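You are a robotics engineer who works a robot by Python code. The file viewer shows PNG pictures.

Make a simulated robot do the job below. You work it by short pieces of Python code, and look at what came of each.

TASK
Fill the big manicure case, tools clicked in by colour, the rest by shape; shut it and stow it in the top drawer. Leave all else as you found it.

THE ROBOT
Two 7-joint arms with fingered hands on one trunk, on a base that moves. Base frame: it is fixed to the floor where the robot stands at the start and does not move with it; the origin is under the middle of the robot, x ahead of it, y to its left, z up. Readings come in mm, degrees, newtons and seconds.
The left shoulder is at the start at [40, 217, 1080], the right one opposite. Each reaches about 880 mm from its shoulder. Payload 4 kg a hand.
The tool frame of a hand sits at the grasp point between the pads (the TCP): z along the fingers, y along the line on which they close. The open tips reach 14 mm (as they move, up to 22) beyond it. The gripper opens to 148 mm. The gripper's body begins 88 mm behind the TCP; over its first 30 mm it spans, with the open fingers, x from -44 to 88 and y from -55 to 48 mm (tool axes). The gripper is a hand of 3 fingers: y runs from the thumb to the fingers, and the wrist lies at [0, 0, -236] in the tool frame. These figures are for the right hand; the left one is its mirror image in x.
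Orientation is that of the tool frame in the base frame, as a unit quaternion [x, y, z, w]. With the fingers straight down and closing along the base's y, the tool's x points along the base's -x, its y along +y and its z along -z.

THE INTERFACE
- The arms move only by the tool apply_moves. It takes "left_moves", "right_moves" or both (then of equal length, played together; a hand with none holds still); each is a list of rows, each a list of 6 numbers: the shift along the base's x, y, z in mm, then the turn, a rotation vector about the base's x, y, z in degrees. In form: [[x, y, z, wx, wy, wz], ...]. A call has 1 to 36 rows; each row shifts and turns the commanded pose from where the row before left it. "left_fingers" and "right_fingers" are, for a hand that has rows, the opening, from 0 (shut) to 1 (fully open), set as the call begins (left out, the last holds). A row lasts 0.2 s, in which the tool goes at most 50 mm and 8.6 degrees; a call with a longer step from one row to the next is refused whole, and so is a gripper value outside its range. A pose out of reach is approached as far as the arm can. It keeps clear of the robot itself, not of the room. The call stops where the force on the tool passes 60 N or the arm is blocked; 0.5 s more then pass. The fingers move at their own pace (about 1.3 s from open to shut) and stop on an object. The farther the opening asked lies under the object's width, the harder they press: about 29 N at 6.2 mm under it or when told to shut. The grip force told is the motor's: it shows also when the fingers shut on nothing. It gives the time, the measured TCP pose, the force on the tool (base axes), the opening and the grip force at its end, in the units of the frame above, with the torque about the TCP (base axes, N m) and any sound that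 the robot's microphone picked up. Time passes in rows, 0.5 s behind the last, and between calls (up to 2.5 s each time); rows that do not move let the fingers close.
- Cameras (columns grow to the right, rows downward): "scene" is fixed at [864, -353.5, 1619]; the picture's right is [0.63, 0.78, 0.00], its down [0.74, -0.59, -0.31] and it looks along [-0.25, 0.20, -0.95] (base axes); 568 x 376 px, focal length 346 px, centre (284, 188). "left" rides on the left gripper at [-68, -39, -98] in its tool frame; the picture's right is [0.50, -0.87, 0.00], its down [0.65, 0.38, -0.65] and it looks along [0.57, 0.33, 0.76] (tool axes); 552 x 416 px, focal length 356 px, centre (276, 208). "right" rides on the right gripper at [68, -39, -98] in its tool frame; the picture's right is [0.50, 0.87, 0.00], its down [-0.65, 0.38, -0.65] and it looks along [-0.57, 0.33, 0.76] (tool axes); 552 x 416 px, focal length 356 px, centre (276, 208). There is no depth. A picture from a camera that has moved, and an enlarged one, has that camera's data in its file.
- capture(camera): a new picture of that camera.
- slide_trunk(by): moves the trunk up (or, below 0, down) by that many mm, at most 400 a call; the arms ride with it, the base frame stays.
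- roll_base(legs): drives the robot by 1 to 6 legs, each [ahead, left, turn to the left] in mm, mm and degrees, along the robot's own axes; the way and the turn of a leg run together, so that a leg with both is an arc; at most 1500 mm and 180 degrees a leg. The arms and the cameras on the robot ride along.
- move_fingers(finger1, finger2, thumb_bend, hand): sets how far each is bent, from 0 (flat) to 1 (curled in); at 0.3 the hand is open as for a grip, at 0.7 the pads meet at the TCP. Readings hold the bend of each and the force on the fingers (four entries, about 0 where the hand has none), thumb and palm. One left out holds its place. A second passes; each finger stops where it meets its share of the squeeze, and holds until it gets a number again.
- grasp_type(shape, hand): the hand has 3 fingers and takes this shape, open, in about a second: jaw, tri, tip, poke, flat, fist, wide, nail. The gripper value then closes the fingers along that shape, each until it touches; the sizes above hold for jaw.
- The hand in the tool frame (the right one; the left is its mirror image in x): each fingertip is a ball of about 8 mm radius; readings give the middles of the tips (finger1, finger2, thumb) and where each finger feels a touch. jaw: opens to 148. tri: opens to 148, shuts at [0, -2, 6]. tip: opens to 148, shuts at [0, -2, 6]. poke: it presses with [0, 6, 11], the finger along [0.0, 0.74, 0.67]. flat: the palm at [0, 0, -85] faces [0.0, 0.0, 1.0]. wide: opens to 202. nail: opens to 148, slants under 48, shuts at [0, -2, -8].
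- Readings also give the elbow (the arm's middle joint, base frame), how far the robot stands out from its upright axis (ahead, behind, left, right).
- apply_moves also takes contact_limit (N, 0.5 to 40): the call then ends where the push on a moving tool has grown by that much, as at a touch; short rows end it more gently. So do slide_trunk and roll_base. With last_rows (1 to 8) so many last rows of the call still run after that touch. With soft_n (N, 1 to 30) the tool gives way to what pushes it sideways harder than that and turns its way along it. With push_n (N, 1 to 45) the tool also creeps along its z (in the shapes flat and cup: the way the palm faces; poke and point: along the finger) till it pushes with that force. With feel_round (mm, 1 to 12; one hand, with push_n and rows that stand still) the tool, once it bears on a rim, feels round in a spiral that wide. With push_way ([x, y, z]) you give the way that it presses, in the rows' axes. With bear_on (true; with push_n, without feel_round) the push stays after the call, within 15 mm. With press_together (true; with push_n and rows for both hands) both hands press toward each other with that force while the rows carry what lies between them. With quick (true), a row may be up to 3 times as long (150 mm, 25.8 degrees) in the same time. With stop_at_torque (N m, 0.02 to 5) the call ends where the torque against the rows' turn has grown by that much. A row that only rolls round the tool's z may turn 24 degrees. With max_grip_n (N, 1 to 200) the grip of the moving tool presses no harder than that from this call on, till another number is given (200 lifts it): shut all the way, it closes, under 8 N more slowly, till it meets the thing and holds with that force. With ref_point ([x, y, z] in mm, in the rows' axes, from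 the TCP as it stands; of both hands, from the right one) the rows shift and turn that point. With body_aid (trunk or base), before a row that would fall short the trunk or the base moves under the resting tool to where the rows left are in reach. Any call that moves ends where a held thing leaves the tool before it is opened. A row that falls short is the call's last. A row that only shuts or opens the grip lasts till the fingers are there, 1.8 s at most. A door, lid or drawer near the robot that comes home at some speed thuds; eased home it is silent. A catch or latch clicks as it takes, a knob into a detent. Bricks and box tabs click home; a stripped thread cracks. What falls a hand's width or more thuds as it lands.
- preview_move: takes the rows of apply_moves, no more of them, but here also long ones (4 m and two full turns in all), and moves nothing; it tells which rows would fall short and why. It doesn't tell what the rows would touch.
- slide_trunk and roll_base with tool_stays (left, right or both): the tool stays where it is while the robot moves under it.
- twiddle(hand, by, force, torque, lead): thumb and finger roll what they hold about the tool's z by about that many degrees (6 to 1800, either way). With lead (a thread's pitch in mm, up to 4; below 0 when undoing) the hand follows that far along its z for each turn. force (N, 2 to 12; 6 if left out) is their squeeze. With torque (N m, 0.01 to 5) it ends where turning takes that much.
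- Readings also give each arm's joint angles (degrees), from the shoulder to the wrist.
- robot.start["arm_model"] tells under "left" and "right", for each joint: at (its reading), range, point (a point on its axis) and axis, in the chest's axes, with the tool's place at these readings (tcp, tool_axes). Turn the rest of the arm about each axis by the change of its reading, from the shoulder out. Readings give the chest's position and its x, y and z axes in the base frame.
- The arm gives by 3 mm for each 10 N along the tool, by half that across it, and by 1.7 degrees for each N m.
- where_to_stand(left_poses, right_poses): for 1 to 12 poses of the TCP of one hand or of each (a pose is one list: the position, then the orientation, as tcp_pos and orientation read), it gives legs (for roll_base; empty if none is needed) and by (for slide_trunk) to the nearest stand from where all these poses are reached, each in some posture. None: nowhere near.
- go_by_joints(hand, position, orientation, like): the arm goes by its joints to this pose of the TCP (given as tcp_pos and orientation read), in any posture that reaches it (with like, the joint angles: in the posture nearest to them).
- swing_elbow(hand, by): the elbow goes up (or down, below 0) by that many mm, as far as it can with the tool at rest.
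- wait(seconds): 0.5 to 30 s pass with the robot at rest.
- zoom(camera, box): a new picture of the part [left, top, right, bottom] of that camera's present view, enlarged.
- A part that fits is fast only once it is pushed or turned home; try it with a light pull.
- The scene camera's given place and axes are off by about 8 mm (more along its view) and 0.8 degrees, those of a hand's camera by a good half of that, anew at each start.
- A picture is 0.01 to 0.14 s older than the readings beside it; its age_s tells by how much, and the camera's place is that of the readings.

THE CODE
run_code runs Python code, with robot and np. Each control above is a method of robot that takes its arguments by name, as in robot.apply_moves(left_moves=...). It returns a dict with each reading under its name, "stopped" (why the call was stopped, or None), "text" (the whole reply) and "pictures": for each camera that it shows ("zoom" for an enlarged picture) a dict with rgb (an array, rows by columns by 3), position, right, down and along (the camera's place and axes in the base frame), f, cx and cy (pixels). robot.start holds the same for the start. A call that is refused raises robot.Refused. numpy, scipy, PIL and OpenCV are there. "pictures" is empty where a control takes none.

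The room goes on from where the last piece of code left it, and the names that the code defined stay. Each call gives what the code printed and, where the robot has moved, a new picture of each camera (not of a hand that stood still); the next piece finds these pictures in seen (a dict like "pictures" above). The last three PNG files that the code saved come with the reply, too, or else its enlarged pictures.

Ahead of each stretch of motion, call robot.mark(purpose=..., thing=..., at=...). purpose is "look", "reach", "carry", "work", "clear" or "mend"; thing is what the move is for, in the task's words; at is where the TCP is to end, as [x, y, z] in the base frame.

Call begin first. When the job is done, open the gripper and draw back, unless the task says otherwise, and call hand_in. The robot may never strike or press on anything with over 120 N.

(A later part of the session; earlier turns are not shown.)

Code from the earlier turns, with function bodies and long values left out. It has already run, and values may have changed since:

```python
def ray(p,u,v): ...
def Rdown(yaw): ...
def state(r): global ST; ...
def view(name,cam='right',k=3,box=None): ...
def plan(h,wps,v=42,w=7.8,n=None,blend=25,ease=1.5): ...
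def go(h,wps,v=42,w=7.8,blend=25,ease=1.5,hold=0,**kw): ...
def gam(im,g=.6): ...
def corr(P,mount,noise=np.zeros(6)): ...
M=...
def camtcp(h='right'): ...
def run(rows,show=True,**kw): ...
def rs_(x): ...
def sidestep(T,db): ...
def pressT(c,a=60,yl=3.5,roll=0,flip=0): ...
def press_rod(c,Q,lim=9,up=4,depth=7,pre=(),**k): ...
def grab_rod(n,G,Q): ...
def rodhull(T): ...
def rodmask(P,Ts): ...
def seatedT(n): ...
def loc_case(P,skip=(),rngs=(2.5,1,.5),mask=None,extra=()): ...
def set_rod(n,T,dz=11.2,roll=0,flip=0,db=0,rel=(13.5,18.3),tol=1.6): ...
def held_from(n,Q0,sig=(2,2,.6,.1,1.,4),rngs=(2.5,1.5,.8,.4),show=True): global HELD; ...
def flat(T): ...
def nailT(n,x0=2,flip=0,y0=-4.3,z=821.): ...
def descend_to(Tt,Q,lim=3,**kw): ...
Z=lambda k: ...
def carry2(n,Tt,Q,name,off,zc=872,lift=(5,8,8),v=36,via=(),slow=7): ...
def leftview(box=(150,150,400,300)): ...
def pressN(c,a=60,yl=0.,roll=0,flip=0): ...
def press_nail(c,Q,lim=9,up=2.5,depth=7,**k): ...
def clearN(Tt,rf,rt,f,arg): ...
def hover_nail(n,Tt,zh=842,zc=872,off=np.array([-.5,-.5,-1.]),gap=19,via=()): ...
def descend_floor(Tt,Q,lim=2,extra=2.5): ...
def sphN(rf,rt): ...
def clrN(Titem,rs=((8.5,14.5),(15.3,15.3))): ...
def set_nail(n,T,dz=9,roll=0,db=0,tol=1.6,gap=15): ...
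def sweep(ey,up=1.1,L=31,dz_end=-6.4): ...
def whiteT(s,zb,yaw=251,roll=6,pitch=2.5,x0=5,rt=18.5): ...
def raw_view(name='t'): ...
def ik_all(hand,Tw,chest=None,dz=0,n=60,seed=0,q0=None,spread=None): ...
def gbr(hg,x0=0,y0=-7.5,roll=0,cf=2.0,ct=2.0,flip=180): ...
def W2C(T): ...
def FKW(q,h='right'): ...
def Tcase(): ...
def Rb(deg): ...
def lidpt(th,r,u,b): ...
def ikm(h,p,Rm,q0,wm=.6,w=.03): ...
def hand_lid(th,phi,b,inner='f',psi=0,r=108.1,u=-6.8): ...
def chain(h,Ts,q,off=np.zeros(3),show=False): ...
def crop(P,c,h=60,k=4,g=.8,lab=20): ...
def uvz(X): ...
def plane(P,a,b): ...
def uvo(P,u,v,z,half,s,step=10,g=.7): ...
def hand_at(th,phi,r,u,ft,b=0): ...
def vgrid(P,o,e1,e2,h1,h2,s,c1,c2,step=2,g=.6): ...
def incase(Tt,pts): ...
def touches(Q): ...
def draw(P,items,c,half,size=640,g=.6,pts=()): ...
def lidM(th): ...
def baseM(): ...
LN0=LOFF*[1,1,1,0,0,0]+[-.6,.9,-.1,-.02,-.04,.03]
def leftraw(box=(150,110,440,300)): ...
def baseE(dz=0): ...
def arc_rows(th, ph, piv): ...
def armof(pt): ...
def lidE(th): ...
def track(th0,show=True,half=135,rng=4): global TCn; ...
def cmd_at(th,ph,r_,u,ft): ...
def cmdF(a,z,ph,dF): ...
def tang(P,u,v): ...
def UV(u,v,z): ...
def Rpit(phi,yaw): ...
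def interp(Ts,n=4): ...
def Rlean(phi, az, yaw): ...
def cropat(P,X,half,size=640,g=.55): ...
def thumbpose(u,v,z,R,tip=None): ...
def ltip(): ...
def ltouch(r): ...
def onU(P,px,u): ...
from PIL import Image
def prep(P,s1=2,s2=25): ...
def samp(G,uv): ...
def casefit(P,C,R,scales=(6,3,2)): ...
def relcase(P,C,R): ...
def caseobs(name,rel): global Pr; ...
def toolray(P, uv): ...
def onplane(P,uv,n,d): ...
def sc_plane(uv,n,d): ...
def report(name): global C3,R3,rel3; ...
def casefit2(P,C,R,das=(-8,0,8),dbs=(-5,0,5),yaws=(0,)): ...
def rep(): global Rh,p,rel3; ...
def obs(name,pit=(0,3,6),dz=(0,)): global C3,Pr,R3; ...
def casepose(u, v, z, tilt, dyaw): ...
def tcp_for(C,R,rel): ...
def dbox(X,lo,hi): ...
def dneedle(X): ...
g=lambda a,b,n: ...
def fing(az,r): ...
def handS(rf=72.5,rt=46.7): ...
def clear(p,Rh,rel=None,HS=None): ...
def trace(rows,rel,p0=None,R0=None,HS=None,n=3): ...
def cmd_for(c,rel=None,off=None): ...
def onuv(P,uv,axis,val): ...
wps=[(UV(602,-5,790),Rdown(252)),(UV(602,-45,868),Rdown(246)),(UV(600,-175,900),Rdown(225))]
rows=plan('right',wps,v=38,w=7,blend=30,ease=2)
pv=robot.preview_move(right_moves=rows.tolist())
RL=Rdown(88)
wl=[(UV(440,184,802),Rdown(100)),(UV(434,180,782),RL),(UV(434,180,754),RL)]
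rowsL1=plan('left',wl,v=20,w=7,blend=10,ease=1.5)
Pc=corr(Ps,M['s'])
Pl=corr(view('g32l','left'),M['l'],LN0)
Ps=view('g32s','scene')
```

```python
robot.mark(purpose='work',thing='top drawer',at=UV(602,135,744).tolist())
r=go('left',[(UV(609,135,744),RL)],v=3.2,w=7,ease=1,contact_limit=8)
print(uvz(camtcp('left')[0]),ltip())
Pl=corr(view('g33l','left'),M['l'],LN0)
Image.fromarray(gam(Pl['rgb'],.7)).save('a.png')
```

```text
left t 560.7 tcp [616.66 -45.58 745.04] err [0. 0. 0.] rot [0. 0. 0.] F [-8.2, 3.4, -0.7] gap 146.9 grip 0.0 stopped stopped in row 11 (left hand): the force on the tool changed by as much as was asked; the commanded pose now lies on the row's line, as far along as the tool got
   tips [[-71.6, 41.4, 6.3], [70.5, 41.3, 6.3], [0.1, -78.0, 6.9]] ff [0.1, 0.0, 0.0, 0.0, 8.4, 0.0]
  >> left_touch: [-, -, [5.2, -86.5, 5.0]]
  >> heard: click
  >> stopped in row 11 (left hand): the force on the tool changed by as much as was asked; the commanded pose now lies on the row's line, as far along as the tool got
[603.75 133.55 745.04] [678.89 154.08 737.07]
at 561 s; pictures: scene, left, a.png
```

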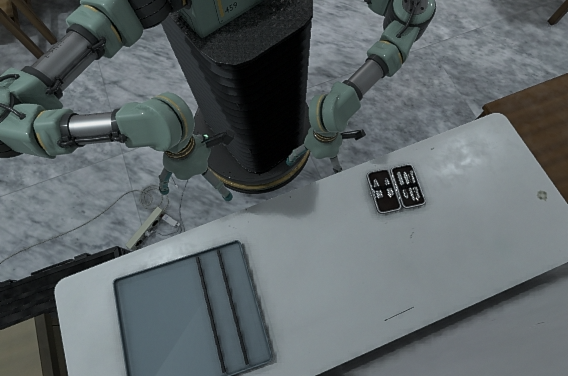

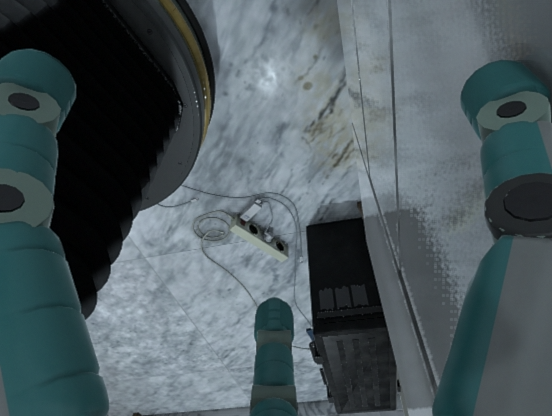

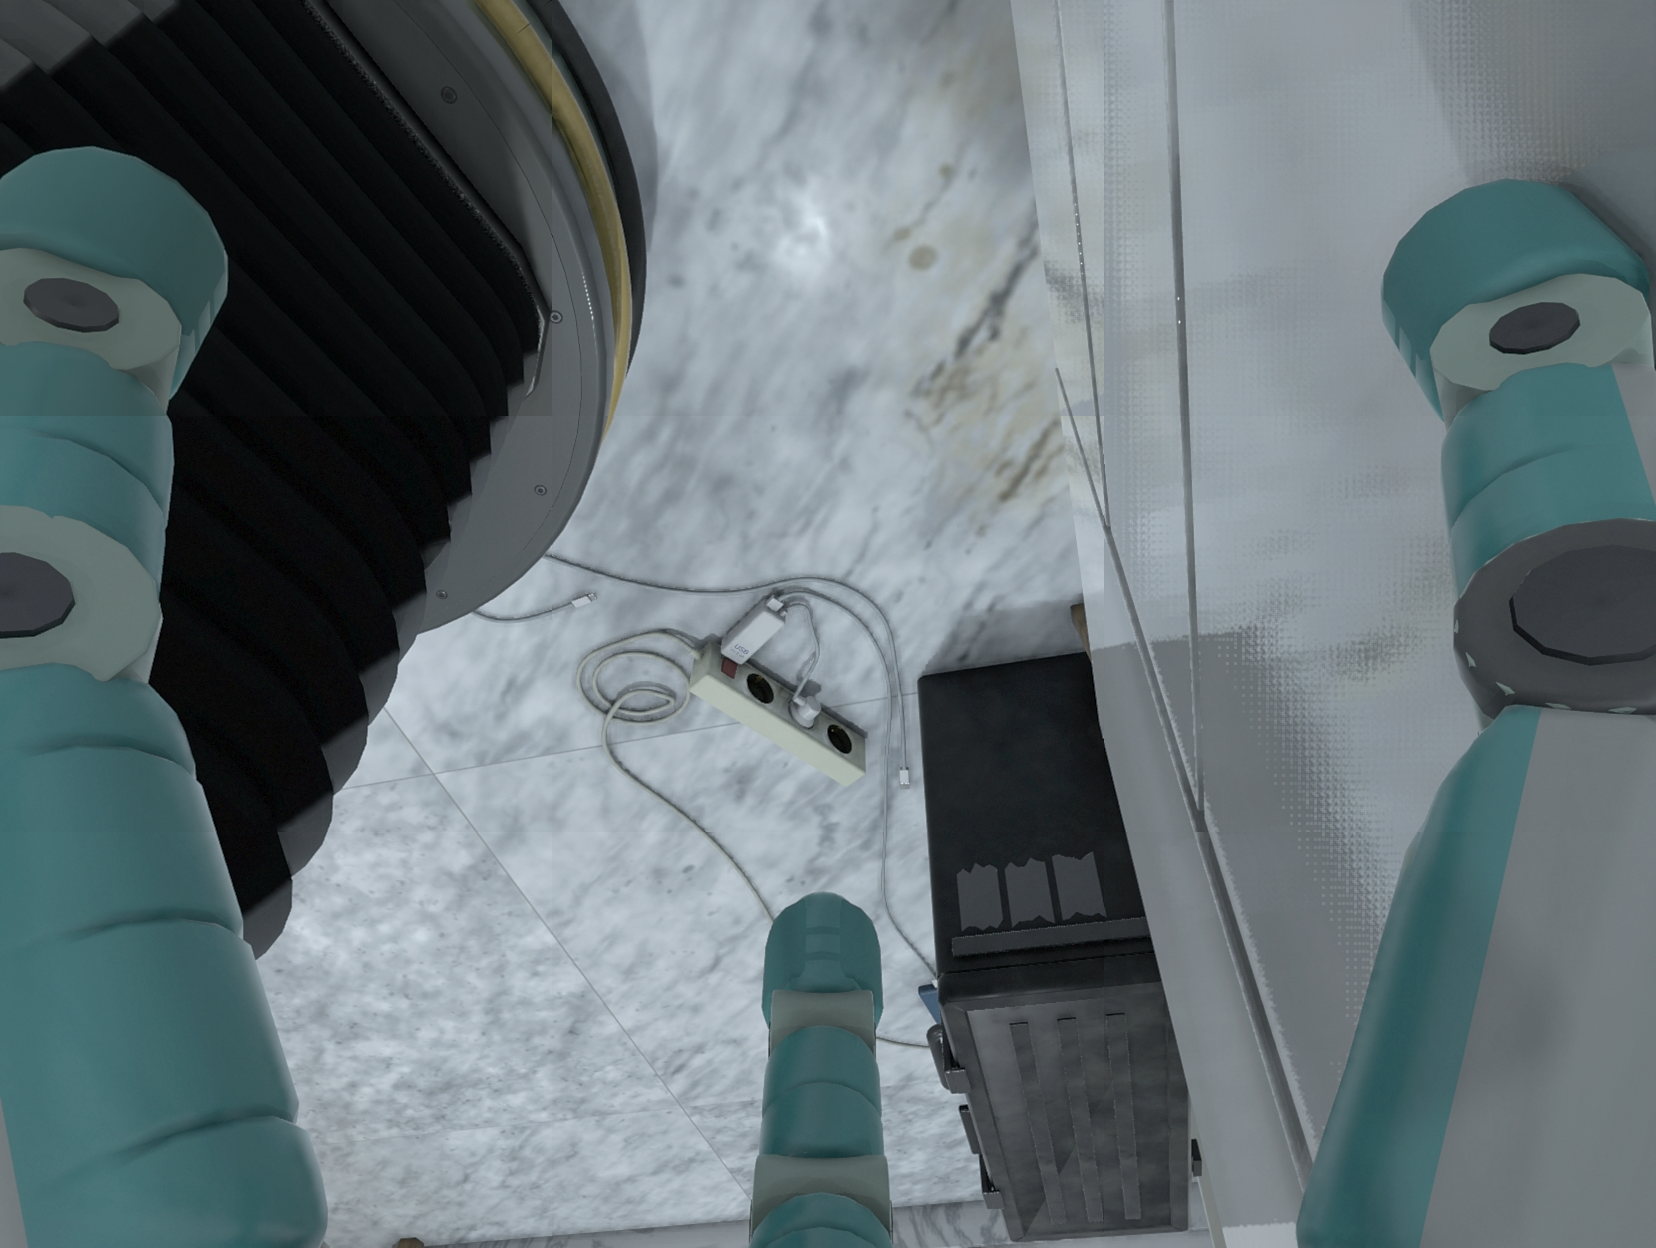

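```python
wps=[(UV(570,138,747),RL),(UV(530,185,800),RL)]
rows=plan('left',wps,v=24,w=7,blend=20,ease=1.5)
pv=robot.preview_move(left_moves=rows.tolist());print(pv['text'])
robot.mark(purpose='clear',thing='top drawer',at=wps[-1][0].tolist())
r=run({'left':rows})
Pl=corr(view('g34l','left'),M['l'],LN0);Pr=corr(view('g34r','right'),M['r']);Ps=view('g34s','scene')
Image.fromarray(gam(Pl['rgb'],.7)).save('a.png')
Image.fromarray(gam(Pr['rgb'],.7)).resize((1104,832)).save('b.png')
Image.fromarray(gam(Ps['rgb'],.8)).resize((1420,940)).save('c.png')
```

```text
every row is in reach
left fingertips at the last pose, as now bent (base frame): [[525.0, 96.0, 794.0], [519.0, -46.0, 794.0], [641.0, 20.0, 794.0]]
left t 562.7 tcp [563.53  24.71 799.86] err [ 2.72 -0.18 -0.14] rot [-0.18 -0.35 -0.45] F [0.1, 0.3, 0.0] gap 147.8 grip 0.1 stopped None
   tips [[-71.6, 41.4, 6.3], [70.5, 41.3, 6.3], [0.3, -81.4, 6.6]] ff [0.1, 0.1, 0.0, 0.0, 0.0, 0.1]
at 563 s; pictures: scene, left, a.png, b.png, c.png
```

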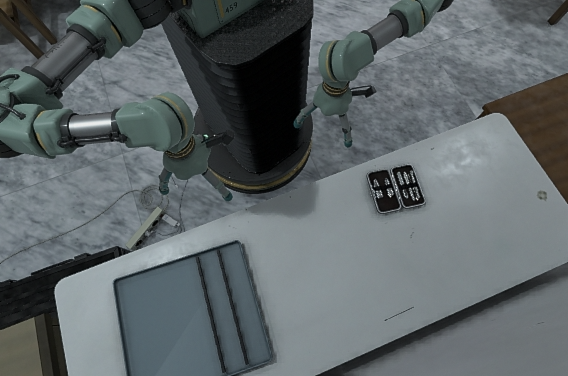

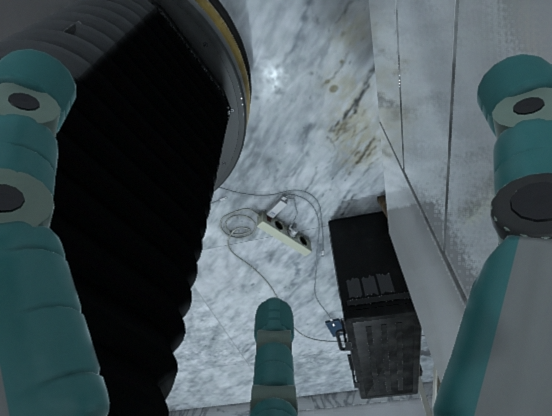

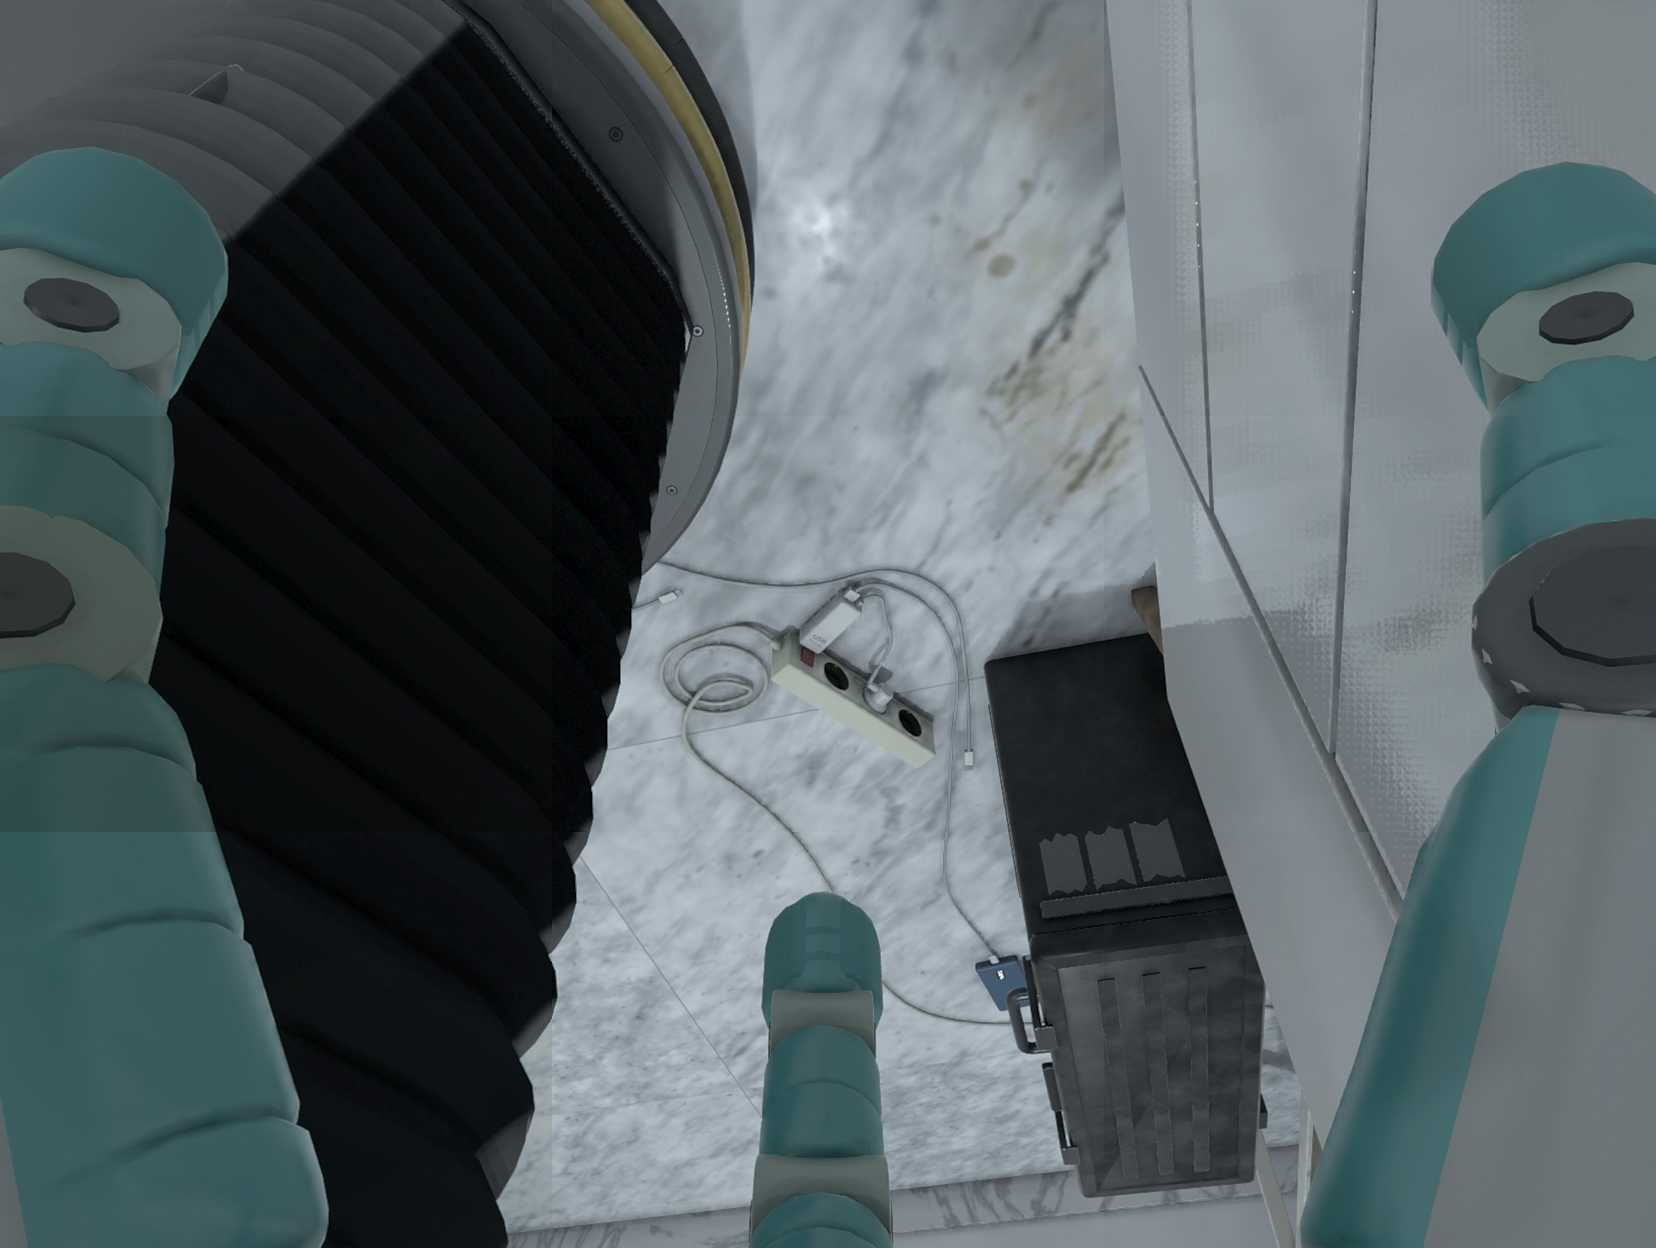

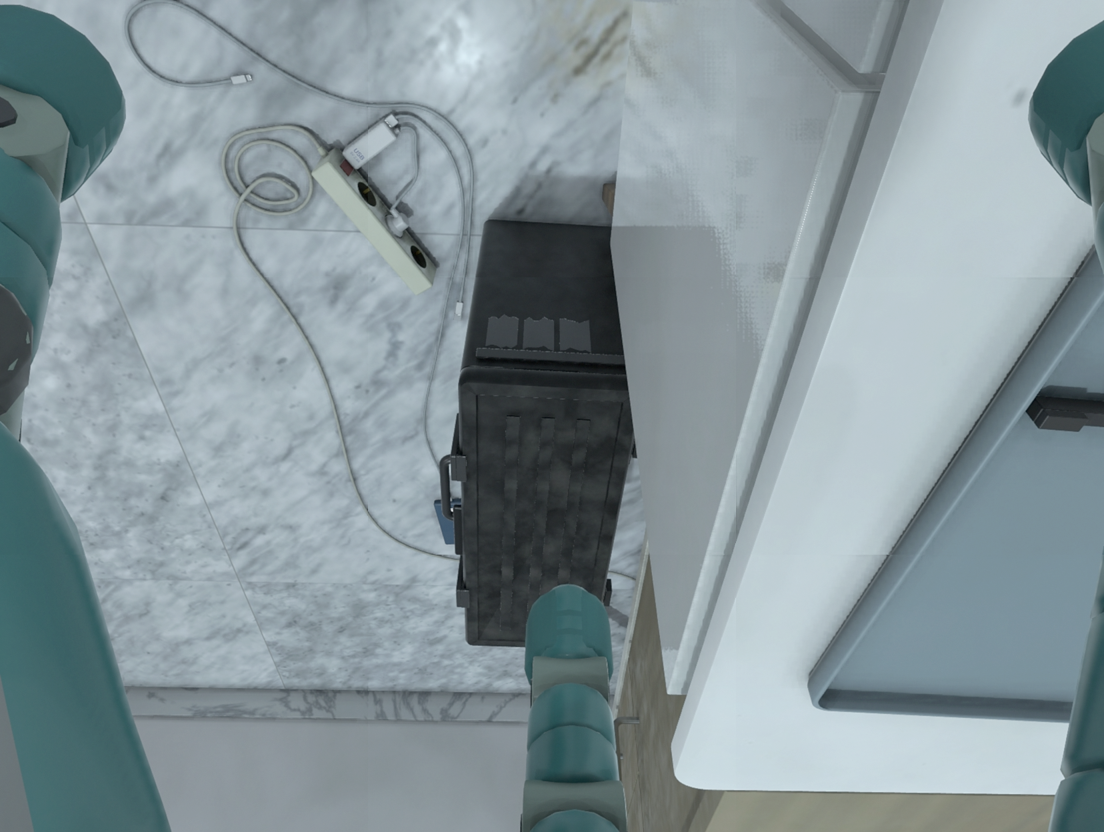

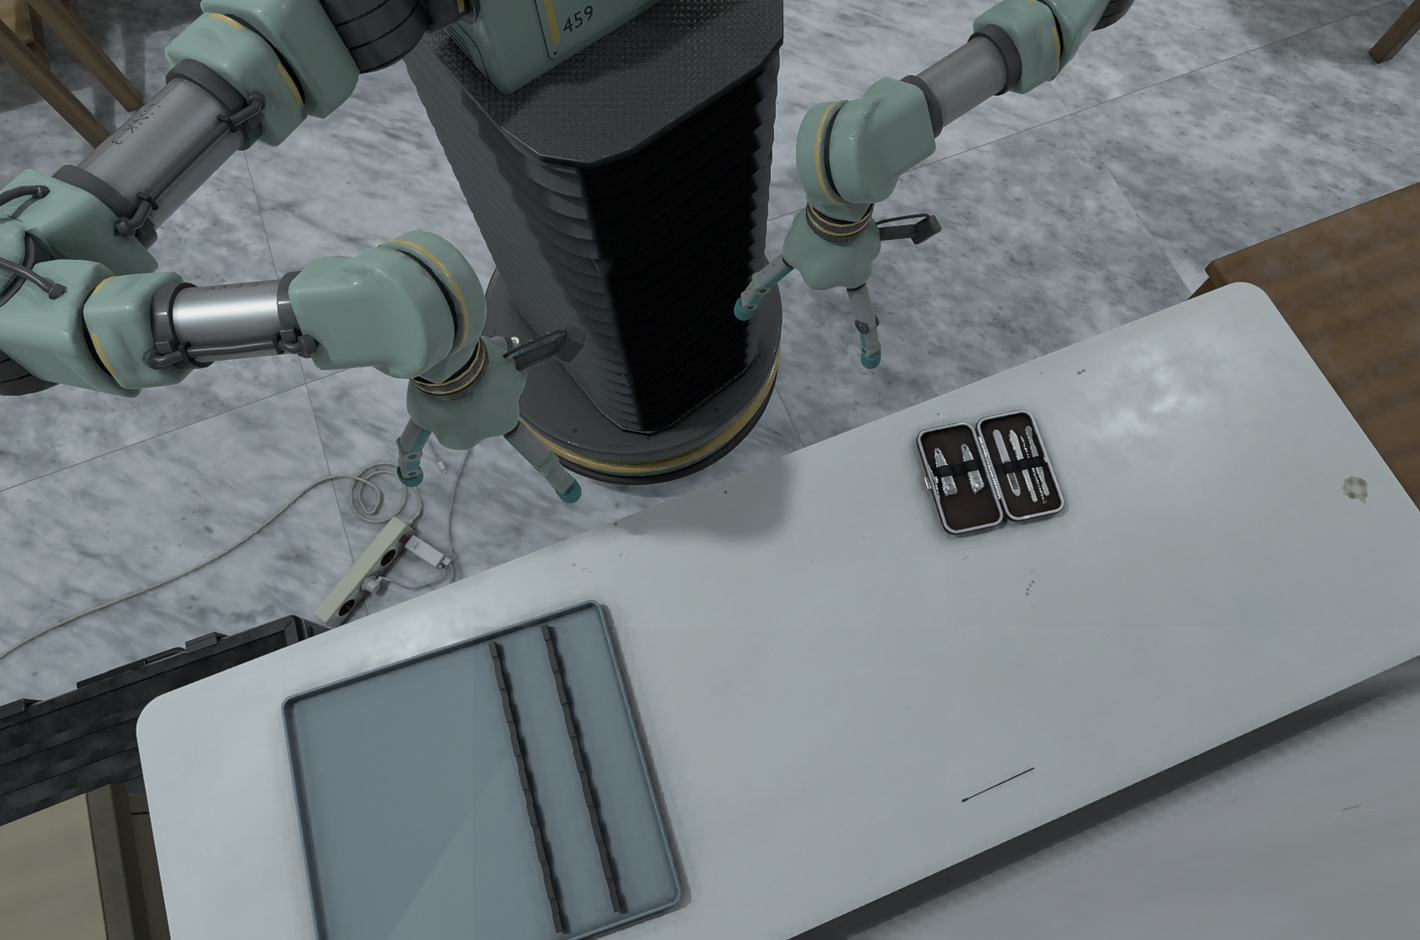

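Request:
hand_in()

```text
Handed in.
```

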